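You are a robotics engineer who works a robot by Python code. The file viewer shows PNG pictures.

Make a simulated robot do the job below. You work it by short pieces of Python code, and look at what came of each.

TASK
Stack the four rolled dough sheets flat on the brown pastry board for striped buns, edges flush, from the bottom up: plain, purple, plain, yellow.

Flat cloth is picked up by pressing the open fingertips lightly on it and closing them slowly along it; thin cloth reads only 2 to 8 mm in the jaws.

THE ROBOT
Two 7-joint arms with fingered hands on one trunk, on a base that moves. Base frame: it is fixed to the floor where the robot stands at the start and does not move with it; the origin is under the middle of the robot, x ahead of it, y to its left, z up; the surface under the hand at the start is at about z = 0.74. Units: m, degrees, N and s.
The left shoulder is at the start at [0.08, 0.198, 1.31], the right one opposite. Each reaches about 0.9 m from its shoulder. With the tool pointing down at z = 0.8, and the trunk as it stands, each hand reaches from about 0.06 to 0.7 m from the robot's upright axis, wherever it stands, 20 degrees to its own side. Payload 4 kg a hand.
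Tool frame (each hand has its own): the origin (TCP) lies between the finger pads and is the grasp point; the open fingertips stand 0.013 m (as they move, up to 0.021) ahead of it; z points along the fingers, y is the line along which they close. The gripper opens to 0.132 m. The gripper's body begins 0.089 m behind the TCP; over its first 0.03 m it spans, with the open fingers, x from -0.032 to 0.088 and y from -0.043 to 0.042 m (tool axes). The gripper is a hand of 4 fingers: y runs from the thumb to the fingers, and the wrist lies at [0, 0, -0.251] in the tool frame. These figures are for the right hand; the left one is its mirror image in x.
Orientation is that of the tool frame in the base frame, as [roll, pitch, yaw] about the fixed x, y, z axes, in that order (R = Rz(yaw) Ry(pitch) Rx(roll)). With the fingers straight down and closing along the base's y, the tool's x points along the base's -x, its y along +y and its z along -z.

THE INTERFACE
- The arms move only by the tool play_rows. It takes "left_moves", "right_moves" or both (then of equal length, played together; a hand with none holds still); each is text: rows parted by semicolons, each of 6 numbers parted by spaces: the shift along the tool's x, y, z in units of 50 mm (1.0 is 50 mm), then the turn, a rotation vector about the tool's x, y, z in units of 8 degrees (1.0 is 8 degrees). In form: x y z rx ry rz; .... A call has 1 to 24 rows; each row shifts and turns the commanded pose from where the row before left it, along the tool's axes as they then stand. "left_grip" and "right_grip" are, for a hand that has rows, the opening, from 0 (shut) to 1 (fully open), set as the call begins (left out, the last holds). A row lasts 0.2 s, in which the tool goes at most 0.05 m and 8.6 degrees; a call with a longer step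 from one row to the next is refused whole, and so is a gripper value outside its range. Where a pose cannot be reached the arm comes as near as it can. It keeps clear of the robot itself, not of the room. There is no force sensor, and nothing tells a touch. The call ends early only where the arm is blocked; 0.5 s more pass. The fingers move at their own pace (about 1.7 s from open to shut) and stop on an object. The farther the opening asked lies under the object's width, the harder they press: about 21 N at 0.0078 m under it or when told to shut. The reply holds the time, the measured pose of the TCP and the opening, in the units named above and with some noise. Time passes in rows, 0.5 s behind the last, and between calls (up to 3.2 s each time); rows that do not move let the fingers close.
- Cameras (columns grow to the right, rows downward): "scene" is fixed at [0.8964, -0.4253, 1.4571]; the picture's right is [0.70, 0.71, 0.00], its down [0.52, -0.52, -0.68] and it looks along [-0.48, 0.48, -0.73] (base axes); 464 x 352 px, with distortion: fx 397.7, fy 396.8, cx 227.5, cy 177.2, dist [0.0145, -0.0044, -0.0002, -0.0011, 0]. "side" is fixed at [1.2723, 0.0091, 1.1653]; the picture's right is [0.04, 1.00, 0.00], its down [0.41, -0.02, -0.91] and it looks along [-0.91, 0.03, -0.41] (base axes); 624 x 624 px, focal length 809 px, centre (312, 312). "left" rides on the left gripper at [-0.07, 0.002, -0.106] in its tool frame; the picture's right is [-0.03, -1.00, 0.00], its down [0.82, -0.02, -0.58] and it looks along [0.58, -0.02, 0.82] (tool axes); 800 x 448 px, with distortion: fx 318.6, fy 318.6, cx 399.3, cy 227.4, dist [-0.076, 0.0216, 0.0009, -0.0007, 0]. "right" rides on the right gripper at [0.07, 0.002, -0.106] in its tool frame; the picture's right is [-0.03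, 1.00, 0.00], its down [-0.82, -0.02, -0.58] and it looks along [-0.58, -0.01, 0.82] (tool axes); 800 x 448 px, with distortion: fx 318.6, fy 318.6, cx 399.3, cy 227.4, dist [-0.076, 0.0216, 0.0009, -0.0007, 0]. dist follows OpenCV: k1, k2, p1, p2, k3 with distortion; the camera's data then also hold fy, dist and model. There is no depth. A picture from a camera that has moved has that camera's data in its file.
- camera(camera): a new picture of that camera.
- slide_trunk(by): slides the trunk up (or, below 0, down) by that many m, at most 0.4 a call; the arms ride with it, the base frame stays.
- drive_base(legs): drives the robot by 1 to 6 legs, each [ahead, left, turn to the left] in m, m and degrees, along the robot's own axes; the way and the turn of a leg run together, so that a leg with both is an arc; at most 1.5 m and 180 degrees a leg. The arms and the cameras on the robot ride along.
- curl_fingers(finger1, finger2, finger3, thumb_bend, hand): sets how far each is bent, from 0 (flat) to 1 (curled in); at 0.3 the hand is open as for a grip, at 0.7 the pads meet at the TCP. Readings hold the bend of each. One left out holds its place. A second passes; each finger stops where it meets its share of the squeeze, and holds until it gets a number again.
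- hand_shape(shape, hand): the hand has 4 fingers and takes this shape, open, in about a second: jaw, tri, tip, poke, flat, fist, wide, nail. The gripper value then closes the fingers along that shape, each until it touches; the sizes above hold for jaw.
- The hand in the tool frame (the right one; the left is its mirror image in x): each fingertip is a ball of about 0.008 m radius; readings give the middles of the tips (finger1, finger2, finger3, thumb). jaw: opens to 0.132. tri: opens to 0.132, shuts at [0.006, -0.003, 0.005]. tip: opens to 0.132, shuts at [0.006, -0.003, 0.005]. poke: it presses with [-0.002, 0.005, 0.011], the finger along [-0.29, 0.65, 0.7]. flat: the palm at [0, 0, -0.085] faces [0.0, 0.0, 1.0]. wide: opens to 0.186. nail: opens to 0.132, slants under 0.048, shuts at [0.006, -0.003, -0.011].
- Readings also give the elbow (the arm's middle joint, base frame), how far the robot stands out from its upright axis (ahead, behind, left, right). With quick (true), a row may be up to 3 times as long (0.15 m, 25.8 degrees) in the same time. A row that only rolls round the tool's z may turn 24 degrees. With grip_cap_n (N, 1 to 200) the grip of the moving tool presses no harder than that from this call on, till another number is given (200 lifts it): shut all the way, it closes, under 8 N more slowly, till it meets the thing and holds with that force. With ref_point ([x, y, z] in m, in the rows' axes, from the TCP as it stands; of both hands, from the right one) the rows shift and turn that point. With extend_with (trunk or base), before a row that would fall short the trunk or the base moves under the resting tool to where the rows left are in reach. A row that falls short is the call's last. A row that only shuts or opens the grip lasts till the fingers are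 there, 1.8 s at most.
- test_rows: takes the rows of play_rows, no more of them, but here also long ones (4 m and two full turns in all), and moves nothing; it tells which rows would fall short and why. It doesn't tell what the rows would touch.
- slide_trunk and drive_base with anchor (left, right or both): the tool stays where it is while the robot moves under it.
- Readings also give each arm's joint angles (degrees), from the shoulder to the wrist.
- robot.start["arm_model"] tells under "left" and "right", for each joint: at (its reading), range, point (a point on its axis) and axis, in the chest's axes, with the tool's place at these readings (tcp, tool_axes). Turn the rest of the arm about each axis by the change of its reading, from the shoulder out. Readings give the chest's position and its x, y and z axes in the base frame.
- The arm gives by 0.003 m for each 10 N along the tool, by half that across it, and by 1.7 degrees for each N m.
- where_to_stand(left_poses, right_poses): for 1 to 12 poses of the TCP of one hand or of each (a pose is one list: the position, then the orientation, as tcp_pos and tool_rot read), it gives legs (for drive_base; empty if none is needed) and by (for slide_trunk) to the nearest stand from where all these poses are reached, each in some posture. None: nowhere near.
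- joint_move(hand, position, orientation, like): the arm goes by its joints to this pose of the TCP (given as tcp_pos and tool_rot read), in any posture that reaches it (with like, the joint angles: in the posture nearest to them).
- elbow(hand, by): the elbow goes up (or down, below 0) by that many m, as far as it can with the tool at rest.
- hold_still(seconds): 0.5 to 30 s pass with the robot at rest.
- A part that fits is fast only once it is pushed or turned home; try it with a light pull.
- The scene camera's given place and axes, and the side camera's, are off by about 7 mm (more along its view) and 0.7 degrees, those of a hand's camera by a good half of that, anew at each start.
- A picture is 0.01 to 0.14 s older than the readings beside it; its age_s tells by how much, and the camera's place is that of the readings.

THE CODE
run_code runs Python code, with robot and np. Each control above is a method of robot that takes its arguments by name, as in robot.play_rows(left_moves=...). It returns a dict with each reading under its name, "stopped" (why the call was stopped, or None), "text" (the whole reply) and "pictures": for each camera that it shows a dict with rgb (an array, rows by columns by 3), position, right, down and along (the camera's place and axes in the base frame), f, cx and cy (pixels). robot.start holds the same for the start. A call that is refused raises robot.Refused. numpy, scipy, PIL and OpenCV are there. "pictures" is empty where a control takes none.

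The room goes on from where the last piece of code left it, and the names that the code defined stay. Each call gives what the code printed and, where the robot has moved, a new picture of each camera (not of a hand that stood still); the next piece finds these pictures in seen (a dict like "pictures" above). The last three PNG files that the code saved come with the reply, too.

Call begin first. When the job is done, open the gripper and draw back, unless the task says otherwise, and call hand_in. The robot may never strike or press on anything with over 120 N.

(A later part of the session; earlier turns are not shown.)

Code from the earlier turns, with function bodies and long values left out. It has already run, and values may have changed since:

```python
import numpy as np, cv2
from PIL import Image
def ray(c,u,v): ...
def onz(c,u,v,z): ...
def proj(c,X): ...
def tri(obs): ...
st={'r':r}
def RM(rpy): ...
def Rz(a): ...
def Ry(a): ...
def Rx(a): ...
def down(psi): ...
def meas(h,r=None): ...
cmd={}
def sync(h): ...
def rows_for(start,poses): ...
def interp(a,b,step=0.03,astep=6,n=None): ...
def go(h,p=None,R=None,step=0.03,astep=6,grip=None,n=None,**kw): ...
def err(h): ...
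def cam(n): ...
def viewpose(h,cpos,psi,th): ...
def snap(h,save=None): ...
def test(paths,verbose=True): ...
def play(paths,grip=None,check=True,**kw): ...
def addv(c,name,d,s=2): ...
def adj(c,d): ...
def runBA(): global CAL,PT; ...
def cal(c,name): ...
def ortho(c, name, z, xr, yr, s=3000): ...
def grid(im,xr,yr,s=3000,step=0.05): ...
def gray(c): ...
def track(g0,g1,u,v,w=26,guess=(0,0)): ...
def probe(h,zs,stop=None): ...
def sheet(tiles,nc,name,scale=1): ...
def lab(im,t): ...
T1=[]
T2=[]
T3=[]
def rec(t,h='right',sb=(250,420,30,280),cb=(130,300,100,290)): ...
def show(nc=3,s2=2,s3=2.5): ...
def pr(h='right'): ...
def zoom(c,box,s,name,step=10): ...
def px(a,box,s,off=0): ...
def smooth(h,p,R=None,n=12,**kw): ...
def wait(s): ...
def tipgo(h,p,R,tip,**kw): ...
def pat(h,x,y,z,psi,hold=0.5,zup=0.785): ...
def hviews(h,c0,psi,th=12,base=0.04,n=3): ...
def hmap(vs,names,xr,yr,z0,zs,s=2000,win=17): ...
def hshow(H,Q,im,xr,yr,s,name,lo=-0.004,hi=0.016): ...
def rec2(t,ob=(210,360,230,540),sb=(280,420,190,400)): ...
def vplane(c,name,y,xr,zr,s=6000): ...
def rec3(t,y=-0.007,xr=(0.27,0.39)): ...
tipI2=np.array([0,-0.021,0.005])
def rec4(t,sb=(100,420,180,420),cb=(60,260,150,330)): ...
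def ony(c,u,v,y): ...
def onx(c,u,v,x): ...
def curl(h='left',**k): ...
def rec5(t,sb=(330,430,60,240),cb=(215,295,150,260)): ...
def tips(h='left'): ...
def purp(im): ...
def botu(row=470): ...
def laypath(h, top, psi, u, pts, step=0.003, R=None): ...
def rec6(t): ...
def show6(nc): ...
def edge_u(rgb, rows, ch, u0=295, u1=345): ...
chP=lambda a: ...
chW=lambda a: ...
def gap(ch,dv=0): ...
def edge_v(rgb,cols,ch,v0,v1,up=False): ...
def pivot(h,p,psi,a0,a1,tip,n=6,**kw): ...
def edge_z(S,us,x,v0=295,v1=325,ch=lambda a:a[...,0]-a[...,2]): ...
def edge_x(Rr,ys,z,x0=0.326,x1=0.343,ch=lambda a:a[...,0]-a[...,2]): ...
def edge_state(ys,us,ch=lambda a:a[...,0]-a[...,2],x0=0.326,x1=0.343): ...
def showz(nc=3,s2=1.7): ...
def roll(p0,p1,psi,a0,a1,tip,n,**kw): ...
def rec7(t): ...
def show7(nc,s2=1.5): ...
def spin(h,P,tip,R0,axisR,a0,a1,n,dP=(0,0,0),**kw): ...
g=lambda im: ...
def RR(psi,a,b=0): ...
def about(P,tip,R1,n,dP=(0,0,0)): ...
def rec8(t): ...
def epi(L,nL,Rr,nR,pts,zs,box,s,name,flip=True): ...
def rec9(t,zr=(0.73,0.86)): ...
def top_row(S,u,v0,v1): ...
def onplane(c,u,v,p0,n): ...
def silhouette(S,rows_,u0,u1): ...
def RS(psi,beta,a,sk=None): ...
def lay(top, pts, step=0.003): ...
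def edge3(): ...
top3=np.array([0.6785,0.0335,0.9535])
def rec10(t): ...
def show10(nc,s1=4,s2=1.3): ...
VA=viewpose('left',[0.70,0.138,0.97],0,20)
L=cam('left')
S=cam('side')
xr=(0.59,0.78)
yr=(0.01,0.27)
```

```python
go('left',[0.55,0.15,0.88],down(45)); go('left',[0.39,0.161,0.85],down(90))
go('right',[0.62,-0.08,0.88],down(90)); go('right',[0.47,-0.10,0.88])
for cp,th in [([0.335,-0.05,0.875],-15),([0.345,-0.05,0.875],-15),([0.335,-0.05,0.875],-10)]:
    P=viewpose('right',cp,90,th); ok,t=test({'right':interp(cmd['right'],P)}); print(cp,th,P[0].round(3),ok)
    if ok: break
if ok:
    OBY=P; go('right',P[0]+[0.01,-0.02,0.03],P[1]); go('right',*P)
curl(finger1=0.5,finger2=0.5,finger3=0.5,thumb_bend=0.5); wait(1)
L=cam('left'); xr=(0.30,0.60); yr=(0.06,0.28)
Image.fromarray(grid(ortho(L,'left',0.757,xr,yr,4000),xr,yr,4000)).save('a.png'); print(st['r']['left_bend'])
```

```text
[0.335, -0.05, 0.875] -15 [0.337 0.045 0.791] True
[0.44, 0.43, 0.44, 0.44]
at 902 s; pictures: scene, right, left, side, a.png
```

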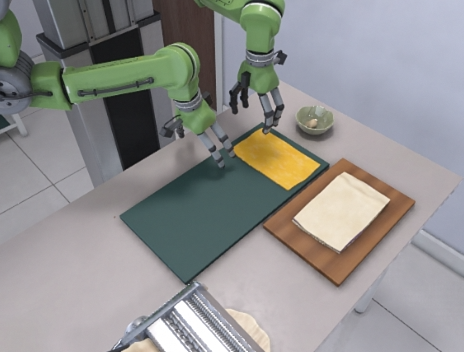

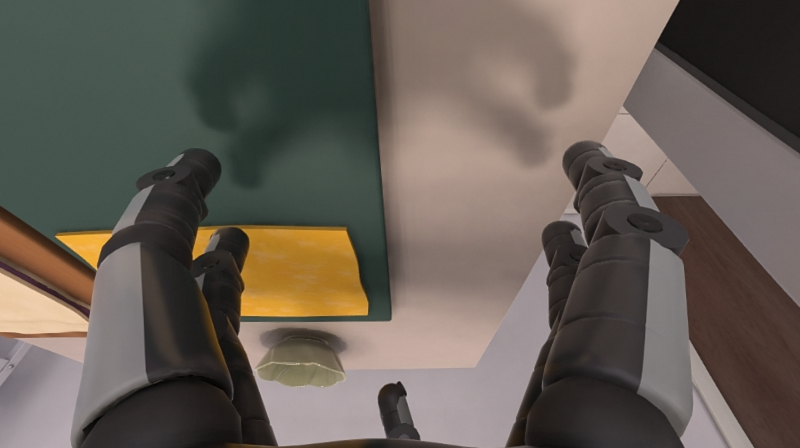

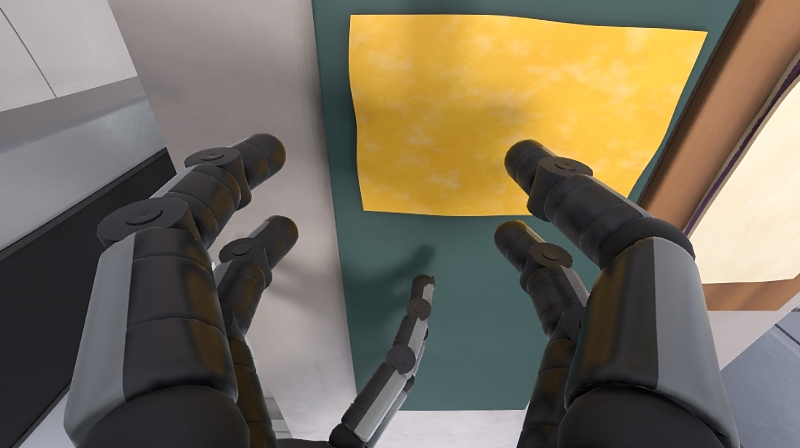

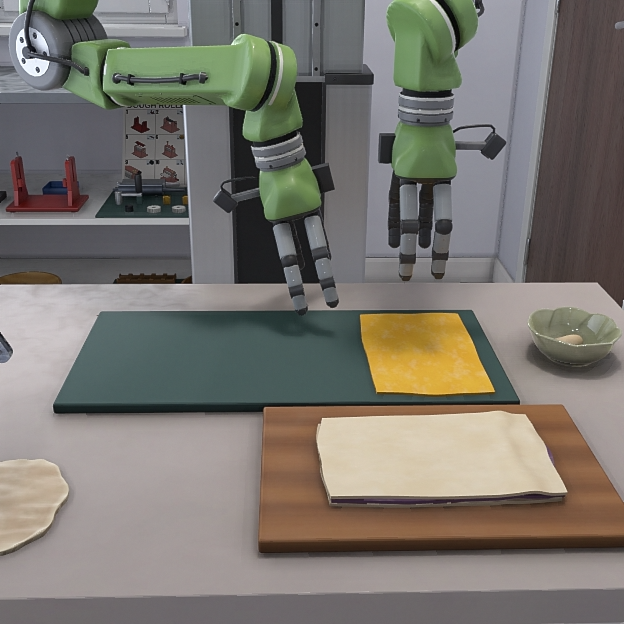

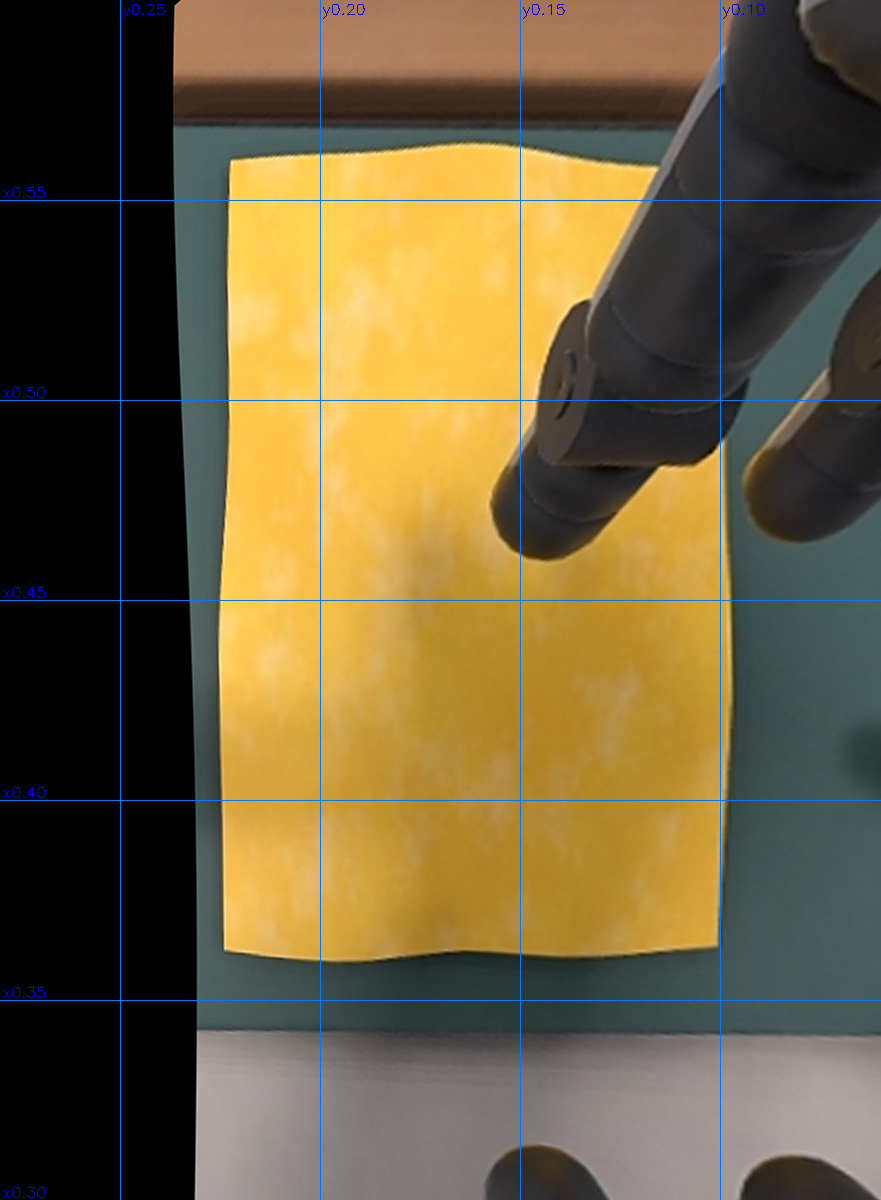

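```python
def setcurl(b1,b2,b3,bt,tol=0.013,tries=8):
    tg=np.array([b1,b2,b3,bt]); names=['finger1','finger2','finger3','thumb_bend']; last=None
    curl(**dict(zip(names,map(float,tg))))
    for k in range(tries):
        wait(0.8); cur=np.array(st['r']['left_bend']); ft=np.array(st['r']['left_fingertips'])
        bad=abs(cur-tg)>tol
        if not bad.any() and ft[:,2].max()<0.0072: return True
        if last is not None:
            stuck=bad&(abs(cur-last)<0.005)
            if stuck.any():
                curl(**{n:float(c-0.025*np.sign(t-c)) for n,c,t,s in zip(names,cur,tg,stuck) if s}); curl(**{n:float(t) for n,t,s in zip(names,tg,stuck) if s})
        last=cur
    return False
print(setcurl(0.62,0.62,0.62,0.62)); pr('left'); print(st['r']['left_bend'])
YC=0.162; Rd=down(90)@Rx(-8)
tipgo('left',[0.389,YC,0.785],Rd,tipI2); wait(0.5); print(tips().tolist(),err('left'))
for a,x in ((13,0.357),(20,0.357),(35,0.357)):
    R_=down(90)@Rx(a); print(a,test({'left':interp(cmd['left'],(np.array([x,YC,0.763])-R_@tipI2,R_))})[0])
```

```text
True
[0.39  0.161 0.85 ] 0.0278 [ 1.3  0.2 -1.5] [[0.0218, 0.0212, -0.0218, -0.0213], [0.0048, 0.0051, 0.005, 0.0045]]
[0.62, 0.62, 0.62, 0.62]
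[[0.3462, 0.1794, 0.7922], [0.3464, 0.143, 0.7919], [0.3881, 0.143, 0.7858], [0.3889, 0.1781, 0.7864]] (array([-0.6, -1. ,  1. ]), array([-0.1,  0.1, -0.5]))
13 True
20 True
['left hand would fall short: row 8 (row 8: joint 1 at its end (1 is at the shoulder); short by 0.006 m and 4.0 degrees; no clear posture reaches the last pose from here; it does with the base 0.0 m ahead and 0.1 to the left; it does with the tool turned by [-9.0, -11.0, -6.0] degrees about the base axes; with extend_with the robot looks for a place from which the rows are in reach)']
35 False
at 906 s; pictures: scene, left, side
```

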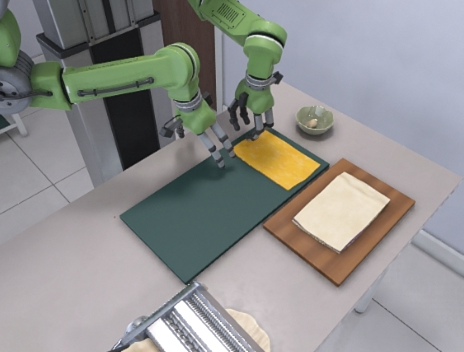

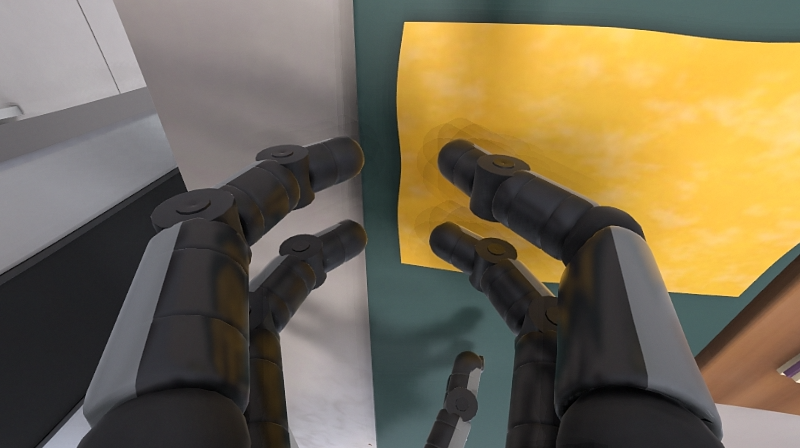

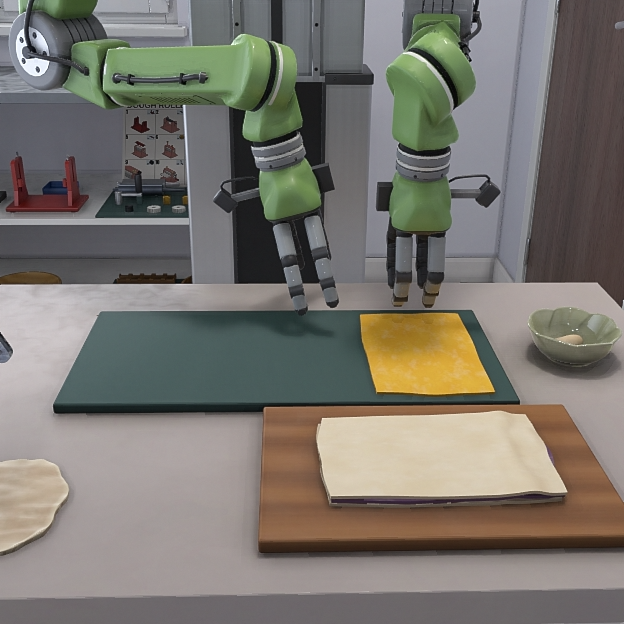

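```python
def rec11(t,xr=(0.30,0.40),zr=(0.72,0.81)):
    T1.append(lab(cv2.resize(cam('left')['rgb'][10:310,290:520],None,fx=2.4,fy=2.4,interpolation=cv2.INTER_CUBIC),t)); T2.append(lab(vplane(cam('right'),'right',YC,xr,zr,4500),t)); T3.append(lab(cam('side')['rgb'][260:340,335:495],t))
ysY=[0.108,0.122,0.162,0.202,0.216]
def edgeY(x0=0.322,x1=0.341):
    S=cam('side'); Rr=cam('right'); xe=edge_x(Rr,ysY,0.758,x0,x1)
    us_=[int(round(proj(cal(S,'side'),[x,y,0.758])[0][0])) for x,y in zip(xe,ysY)]
    print('x',xe.tolist(),'z',[float(edge_z(S,[u],x,292,322)[0][2]) for u,x in zip(us_,xe)])
YH=YC+0.0008
tipgo('left',[0.389,YH,0.770],Rd,tipI2,step=0.006)
tipgo('left',[0.389,YH,0.7628],Rd,tipI2,step=0.003); print(tips().tolist())
tipgo('left',[0.3555,YH,0.7628],Rd,tipI2,step=0.004); print(tips().tolist()); rec11('drag'); edgeY()
pivot('left',[0.3555,YH,0.7628],90,-8,13,tipI2,n=8); print(tips().tolist()); pr('left'); rec11('t13'); edgeY()
show(2,1.8,5)
```

```text
[[0.3472, 0.182, 0.7698], [0.3474, 0.1456, 0.7695], [0.3891, 0.1456, 0.7636], [0.3899, 0.1807, 0.7642]]
[[0.3153, 0.1816, 0.77], [0.3155, 0.1452, 0.7696], [0.3572, 0.1452, 0.7638], [0.3586, 0.1812, 0.7625]]
x [0.3392, 0.3374, 0.3354, 0.3316, 0.3322] z [0.7588, 0.7588, 0.7576, 0.7583, 0.7578]
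[[0.3136, 0.1831, 0.7536], [0.314, 0.1467, 0.7537], [0.3547, 0.1469, 0.7634], [0.3553, 0.1825, 0.7634]]
[0.3339 0.1628 0.7629] 0.0263 [-0.2  2.   0.3] [[0.0218, 0.0212, -0.0206, -0.021], [0.0048, 0.0051, 0.0046, 0.0044]]
x [0.3368, 0.3348, 0.3334, 0.3292, 0.33] z [0.7579, 0.7574, 0.7555, 0.7568, 0.7568]
at 912 s; pictures: scene, left, side, a.png, b.png, c.png
```

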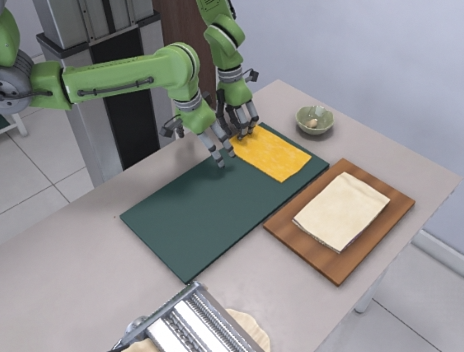

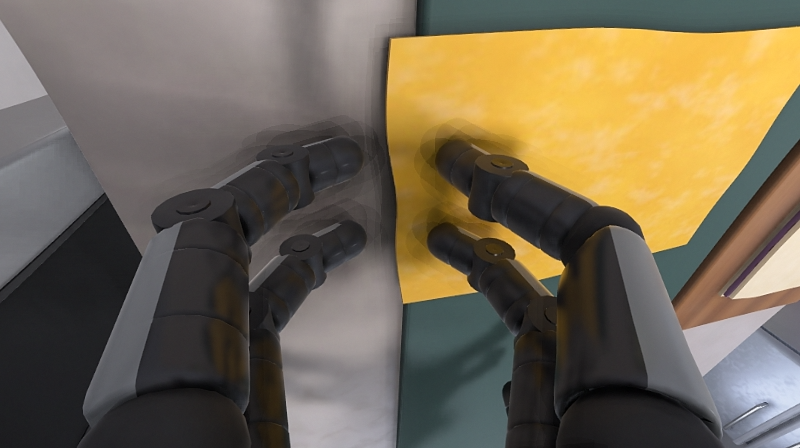

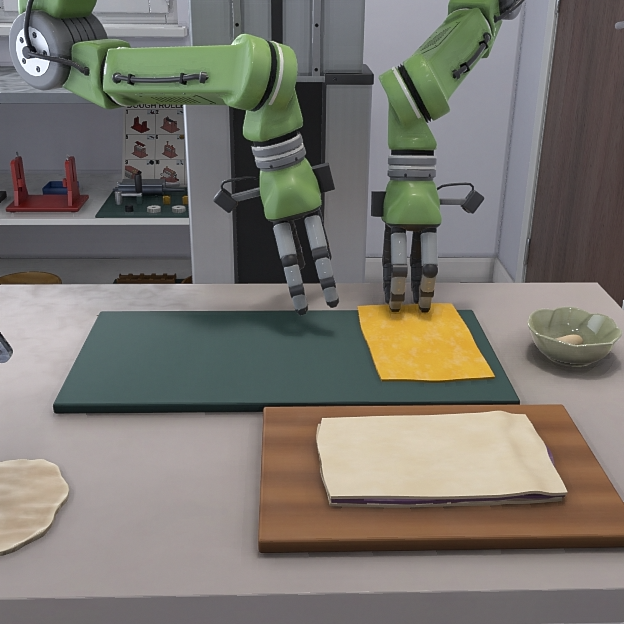

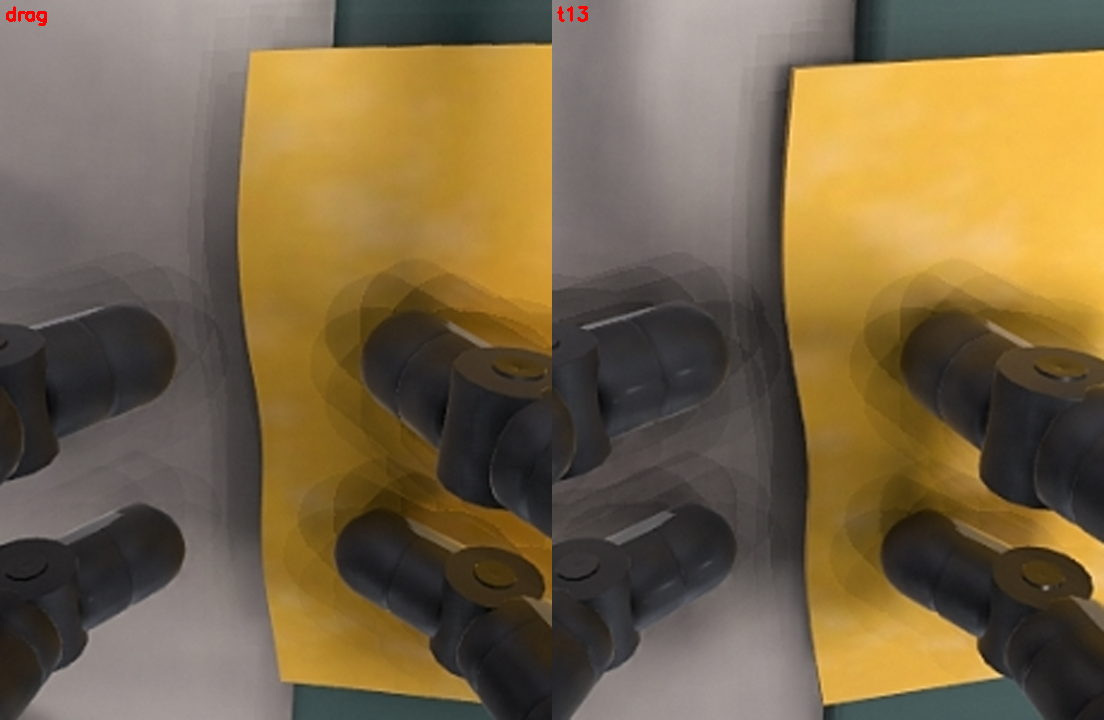

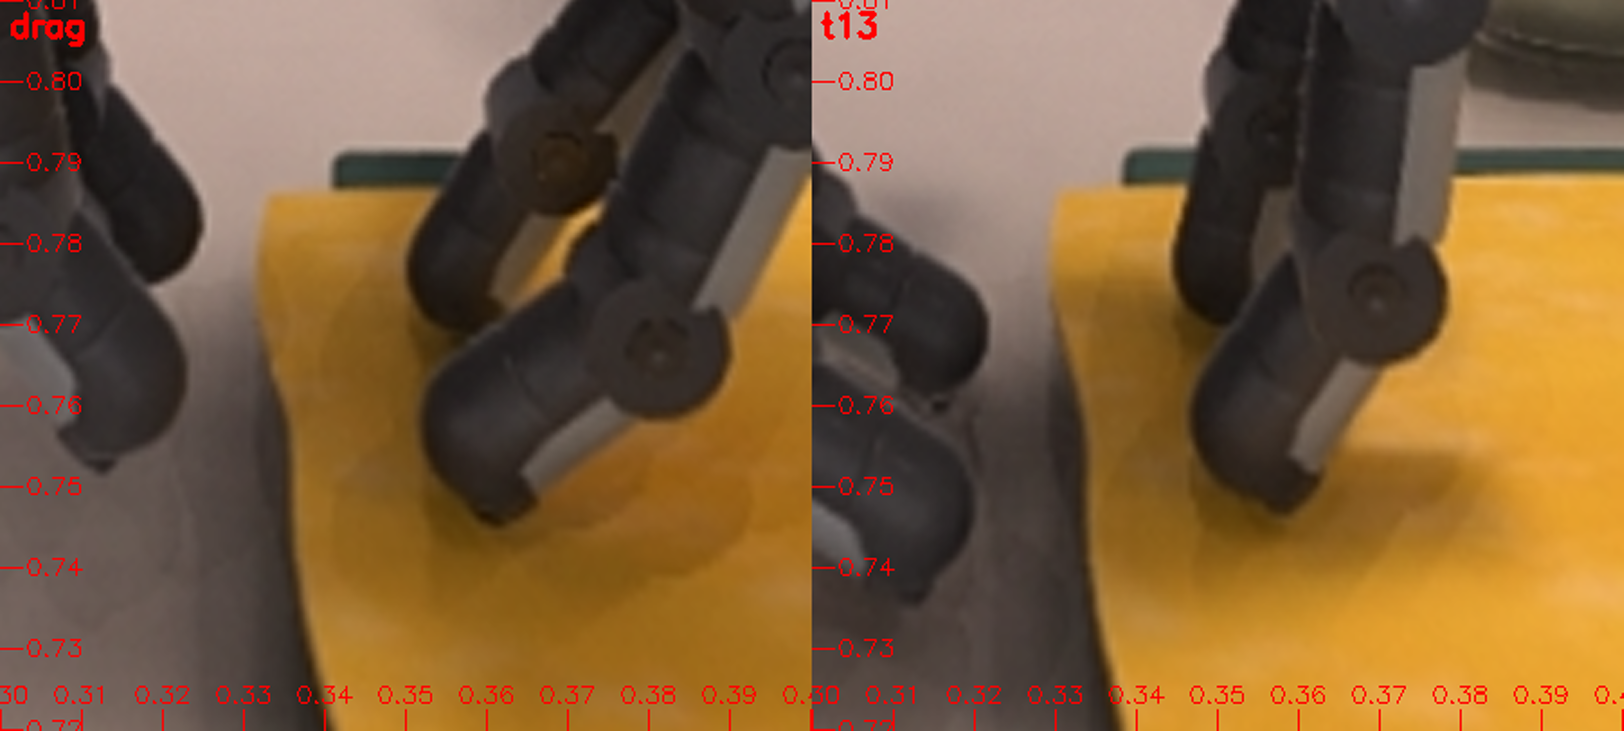

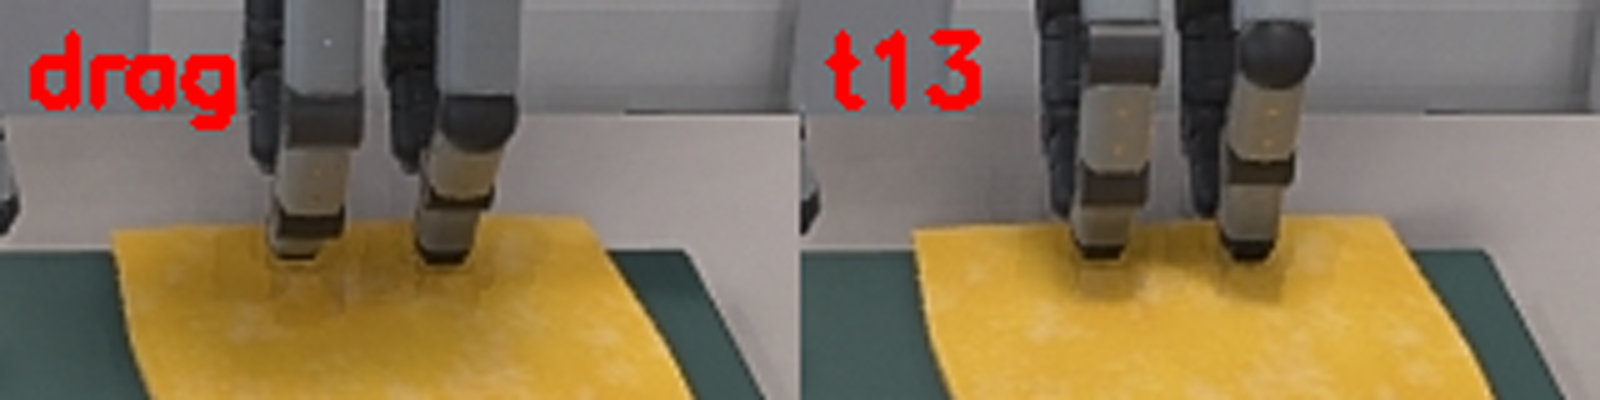

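```python
for x,z in [(0.3580,0.7622),(0.3605,0.7618)]:
    tipgo('left',[x,YH-0.001,z],down(90)@Rx(12.5),tipI2,step=0.001); print(tips().tolist()); rec11(x); edgeY(0.324,0.343)
show(2,1.8,5)
```

```text
[[0.3155, 0.181, 0.7549], [0.3159, 0.1446, 0.755], [0.3563, 0.1451, 0.7661], [0.3569, 0.1807, 0.7643]]
x [0.3376, 0.3356, 0.3342, 0.33, 0.3308] z [0.758, 0.7573, 0.7562, 0.7571, 0.7572]
[[0.3171, 0.18, 0.7521], [0.3175, 0.1436, 0.7522], [0.3569, 0.1437, 0.7623], [0.3569, 0.18, 0.7604]]
x [0.3384, 0.3364, 0.3352, 0.3308, 0.3314] z [0.7581, 0.7573, 0.7563, 0.7572, 0.7572]
at 914 s; pictures: scene, left, side, a.png, b.png, c.png
```

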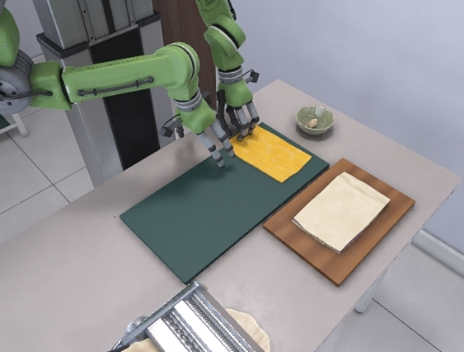

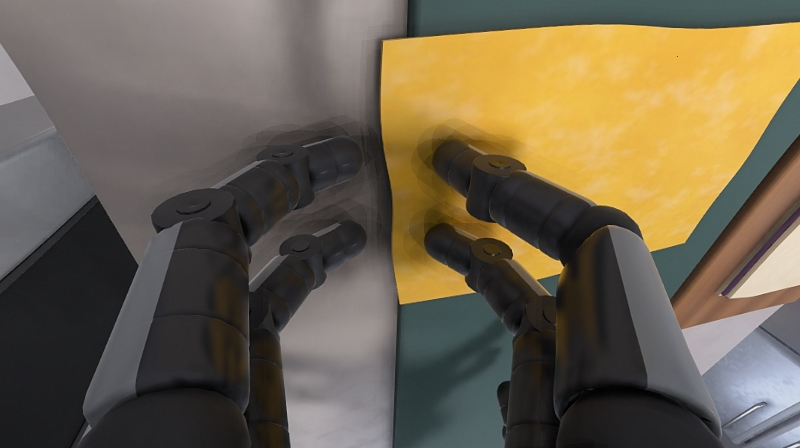

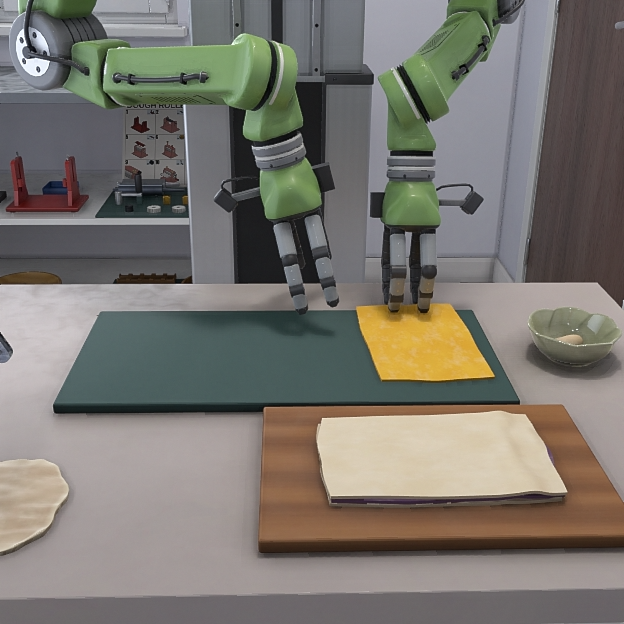

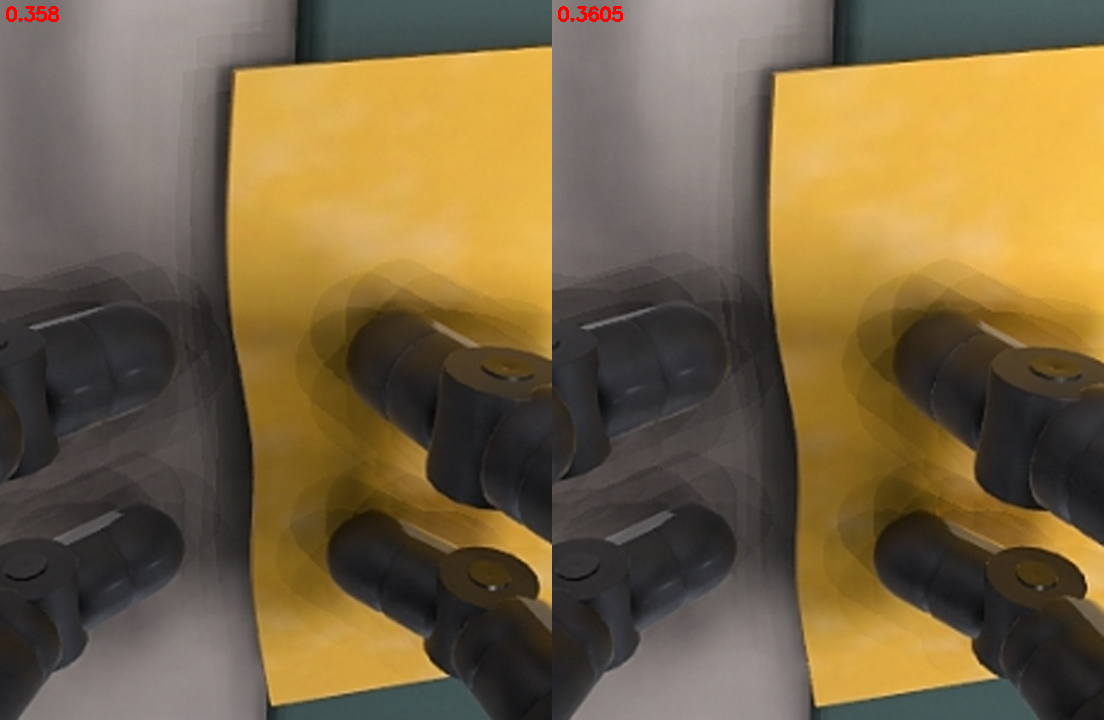

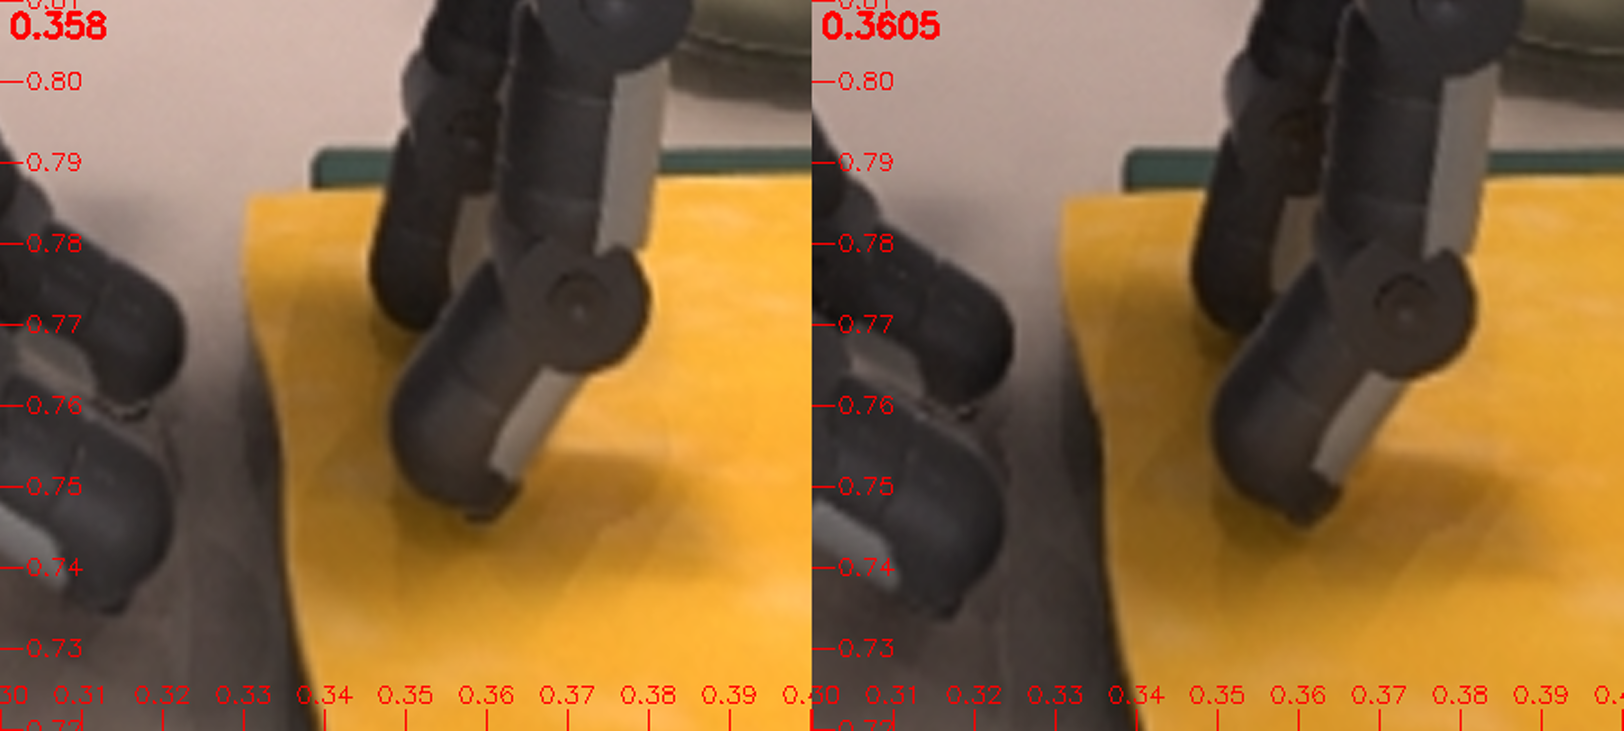

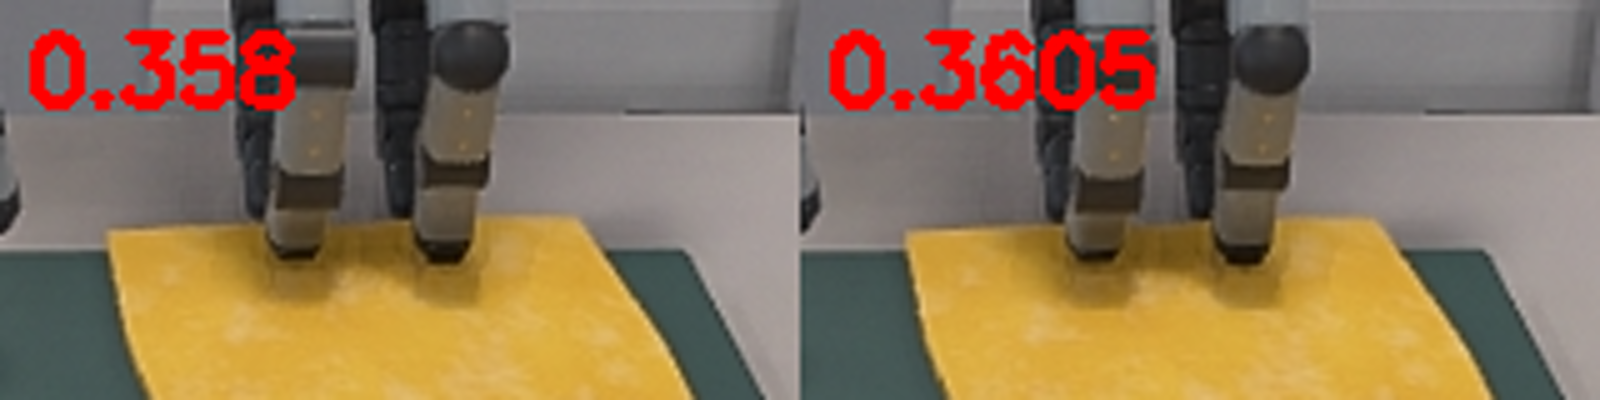

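```python
tipgo('left',[0.3585,YH-0.001,0.7635],down(90)@Rx(12.5),tipI2,step=0.001)
tipgo('left',[0.3585,YH-0.001,0.80],down(90)@Rx(5),tipI2,step=0.008)
L=cam('left'); xr=(0.30,0.56); yr=(0.07,0.26)
Image.fromarray(grid(ortho(L,'left',0.757,xr,yr,4000),xr,yr,4000,0.02)).save('a.png')
tTh=np.array([-0.018,-0.021,0.005])
for q in [(93,13,0),(93,14,12),(93,15,22),(93,15,28),(80,15,22),(106,15,22),(93,15,-22)]:
    R_=RR(*q); print(q,test({'left':interp(cmd['left'],(np.array([0.357,0.18,0.763])-R_@tTh,R_))})[0])
print(st['r']['left_joint angles'])
```

```text
(93, 13, 0) True
['left hand would fall short: row 3 (row 3: joint 5 at its end (1 is at the shoulder); short by 0.012 m and 5.0 degrees; no clear posture reaches the last pose from here; it does with the base 0.1 m ahead and 0.0 to the left; it does with the tool turned by [0.0, -15.0, 3.0] degrees about the base axes; with extend_with the robot looks for a place from which the rows are in reach)']
(93, 14, 12) False
['left hand would fall short: row 2, 3, 4 (row 2: joint 5 at its end (1 is at the shoulder); short by 0.003 m and 2.0 degrees; the last pose is in reach with the trunk moved by -0.75 m; with extend_with the robot looks for a place from which the rows are in reach)']
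(93, 15, 22) False
['left hand would fall short: row 3, 4, 5 (row 3: joint 5 at its end (1 is at the shoulder); short by 0.007 m and 6.0 degrees; the last pose is in reach with the trunk moved by 0.05 m; with extend_with the robot looks for a place from which the rows are in reach)']
(93, 15, 28) False
['left hand would fall short: row 3, 4, 5 (row 3: joint 5 at its end (1 is at the shoulder); short by 0.007 m and 6.0 degrees; the last pose is in reach with the trunk moved by -0.75 m; with extend_with the robot looks for a place from which the rows are in reach)']
(80, 15, 22) False
['left hand would fall short: row 3, 4, 5 (row 3: joint 5 at its end (1 is at the shoulder); short by 0.007 m and 5.0 degrees; no clear posture reaches the last pose from here; it does with the base 0.1 m ahead and 0.0 to the left; it does with the tool turned by [2.0, -14.0, 5.0] degrees about the base axes; with extend_with the robot looks for a place from which the rows are in reach)']
(106, 15, 22) False
(93, 15, -22) True
[-19.9, -55.9, 21.8, 120.4, 148.7, 97.9, -10.1]
at 917 s; pictures: scene, left, side, a.png
```

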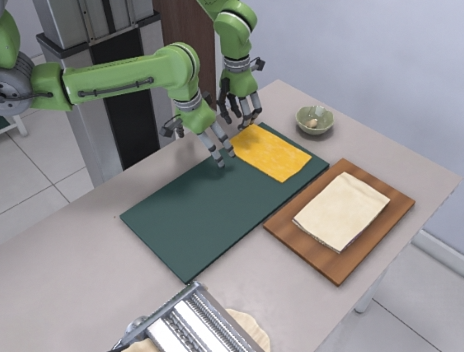

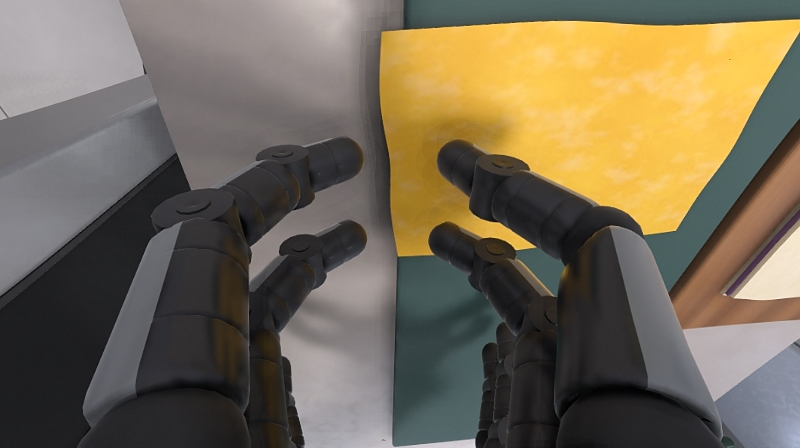

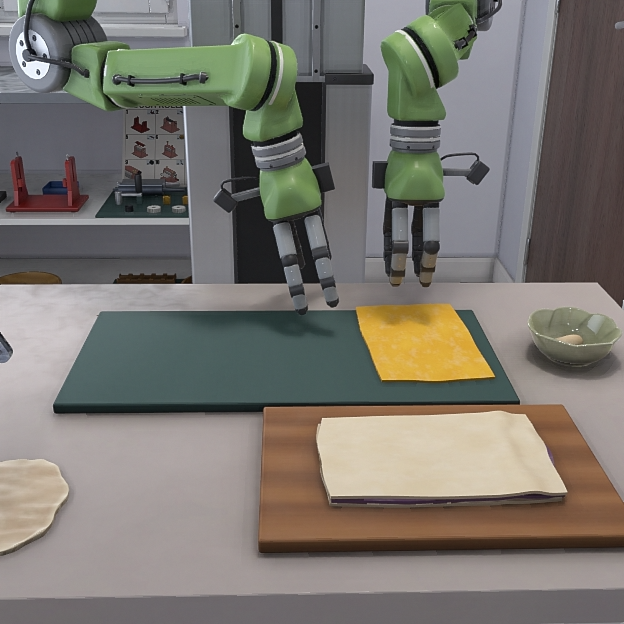

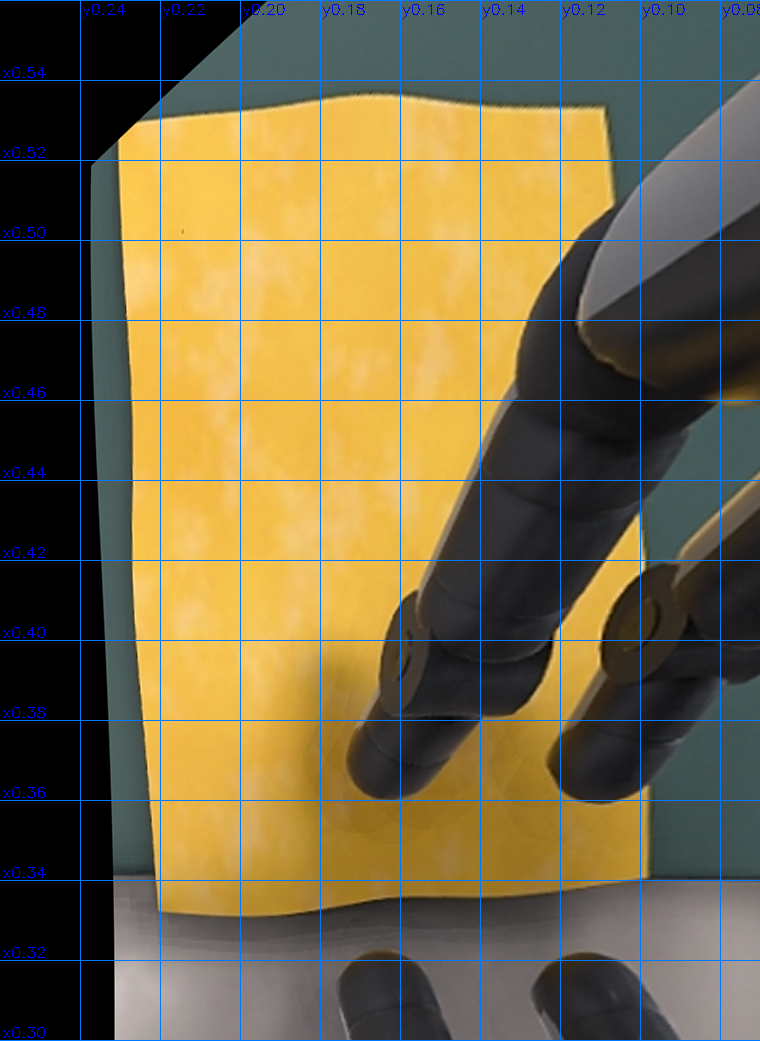

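```python
OBY=viewpose('right',[0.335,-0.11,0.872],90,-15); go('right',*OBY)
YH=0.160
tipgo('left',[0.363,YH,0.771],RR(93.3,-3,-1.5),tipI2,step=0.008)
tipgo('left',[0.363,YH,0.7628],RR(93.3,-3,-1.5),tipI2,step=0.003); print(tips().tolist())
tipgo('left',[0.3555,YH,0.7628],RR(89,-3,-1.5),tipI2,step=0.002,astep=1); print(tips().tolist())
tipgo('left',[0.3555,YH,0.775],cmd['left'][1],tipI2,step=0.004)
tipgo('left',[0.3555,YH,0.80],RR(91,3),tipI2,step=0.008); edgeY(0.32,0.339)
L=cam('left'); xr=(0.30,0.56); yr=(0.07,0.26)
Image.fromarray(grid(ortho(L,'left',0.757,xr,yr,4000),xr,yr,4000,0.02)).save('a.png')
```

```text
[[0.3204, 0.1755, 0.7669], [0.3228, 0.1392, 0.7658], [0.3651, 0.1413, 0.7639], [0.3634, 0.1773, 0.7645]]
[[0.3159, 0.1802, 0.7658], [0.3155, 0.1438, 0.7648], [0.3607, 0.1431, 0.7629], [0.3589, 0.1788, 0.7635]]
x [0.334, 0.3322, 0.3314, 0.3282, 0.3294] z [0.7575, 0.7573, 0.7574, 0.7567, 0.757]
at 923 s; pictures: scene, right, left, side, a.png
```

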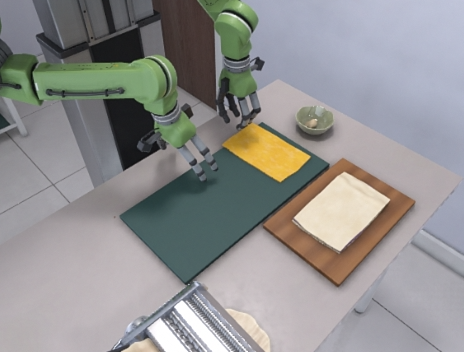

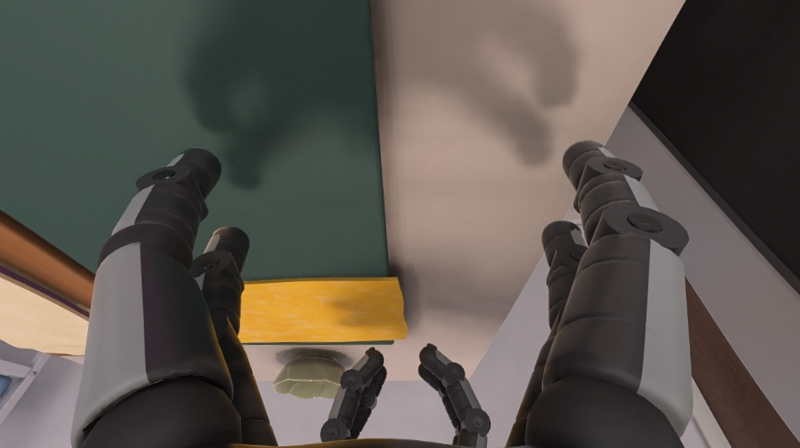

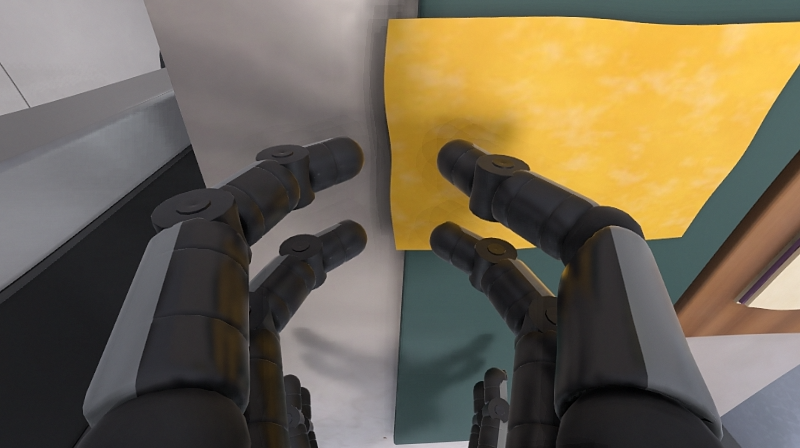

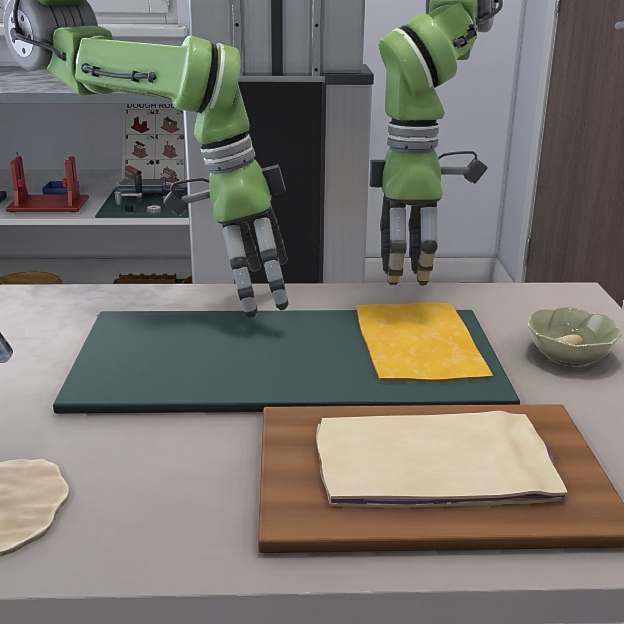

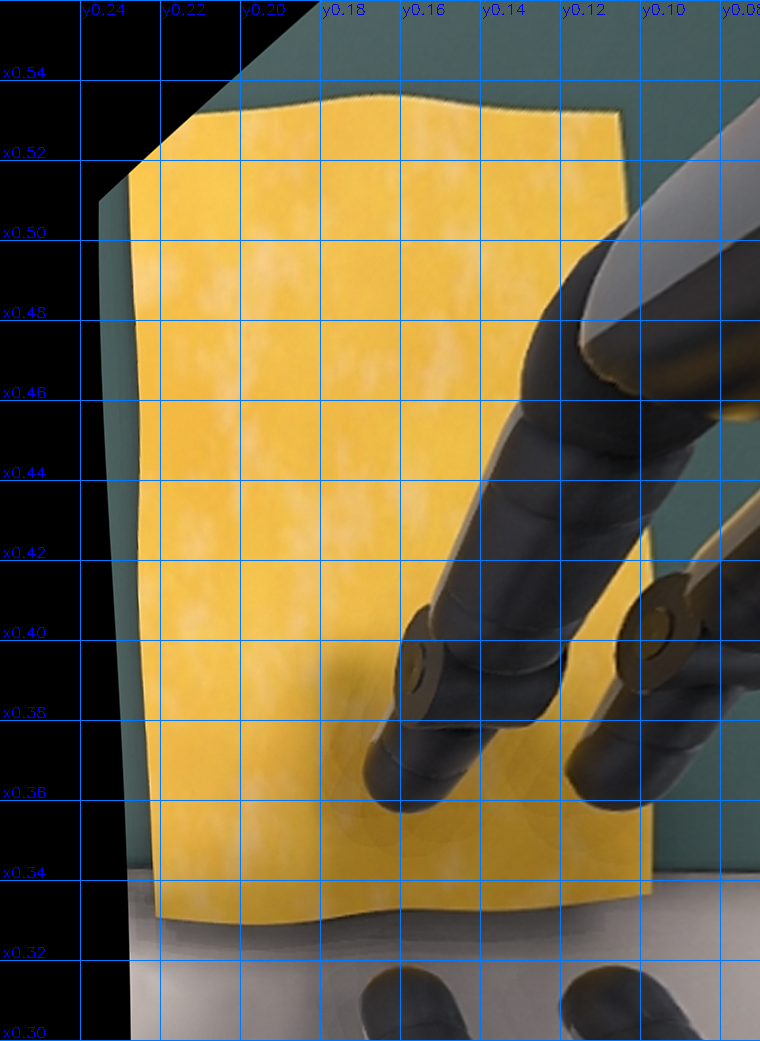

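```python
def rec11(t,xr=(0.305,0.385),zr=(0.735,0.805)):
    T1.append(lab(cv2.resize(cam('left')['rgb'][10:310,290:520],None,fx=2.4,fy=2.4,interpolation=cv2.INTER_CUBIC),t)); T2.append(lab(vplane(cam('right'),'right',YC,xr,zr,5000),t)); T3.append(lab(cam('side')['rgb'][270:340,345:475],t))
YH=0.1598; YC=0.160; PSY=92.3
print(setcurl(0.62,0.62,0.62,0.62),st['r']['left_fingertips'])
tipgo('left',[0.3585,YH,0.772],RR(PSY,14),tipI2,step=0.008)
tipgo('left',[0.3585,YH,0.7630],RR(PSY,14),tipI2,step=0.002); print(tips().tolist())
curl(finger1=0.655); wait(0.5); print(st['r']['left_bend'],tips().tolist()); rec11('f1 .655')
curl(finger1=0.675); wait(0.5); print(st['r']['left_bend'],tips().tolist()); rec11('f1 .675')
show(2,2.2,6)
```

```text
True [[-0.0182, 0.0218, 0.0048], [0.0182, 0.0212, 0.0051], [0.0187, -0.021, 0.0048], [-0.0179, -0.0213, 0.005]]
[[0.3153, 0.1781, 0.7531], [0.3171, 0.1418, 0.753], [0.358, 0.1426, 0.7632], [0.3572, 0.1792, 0.763]]
[0.65, 0.62, 0.62, 0.62] [[0.3209, 0.1779, 0.7537], [0.3169, 0.1419, 0.753], [0.3578, 0.1427, 0.7632], [0.357, 0.1793, 0.763]]
[0.66, 0.62, 0.62, 0.62] [[0.3225, 0.1781, 0.7554], [0.3169, 0.1419, 0.753], [0.3578, 0.1427, 0.7632], [0.357, 0.1793, 0.763]]
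at 930 s; pictures: scene, left, side, a.png, b.png, c.png
```

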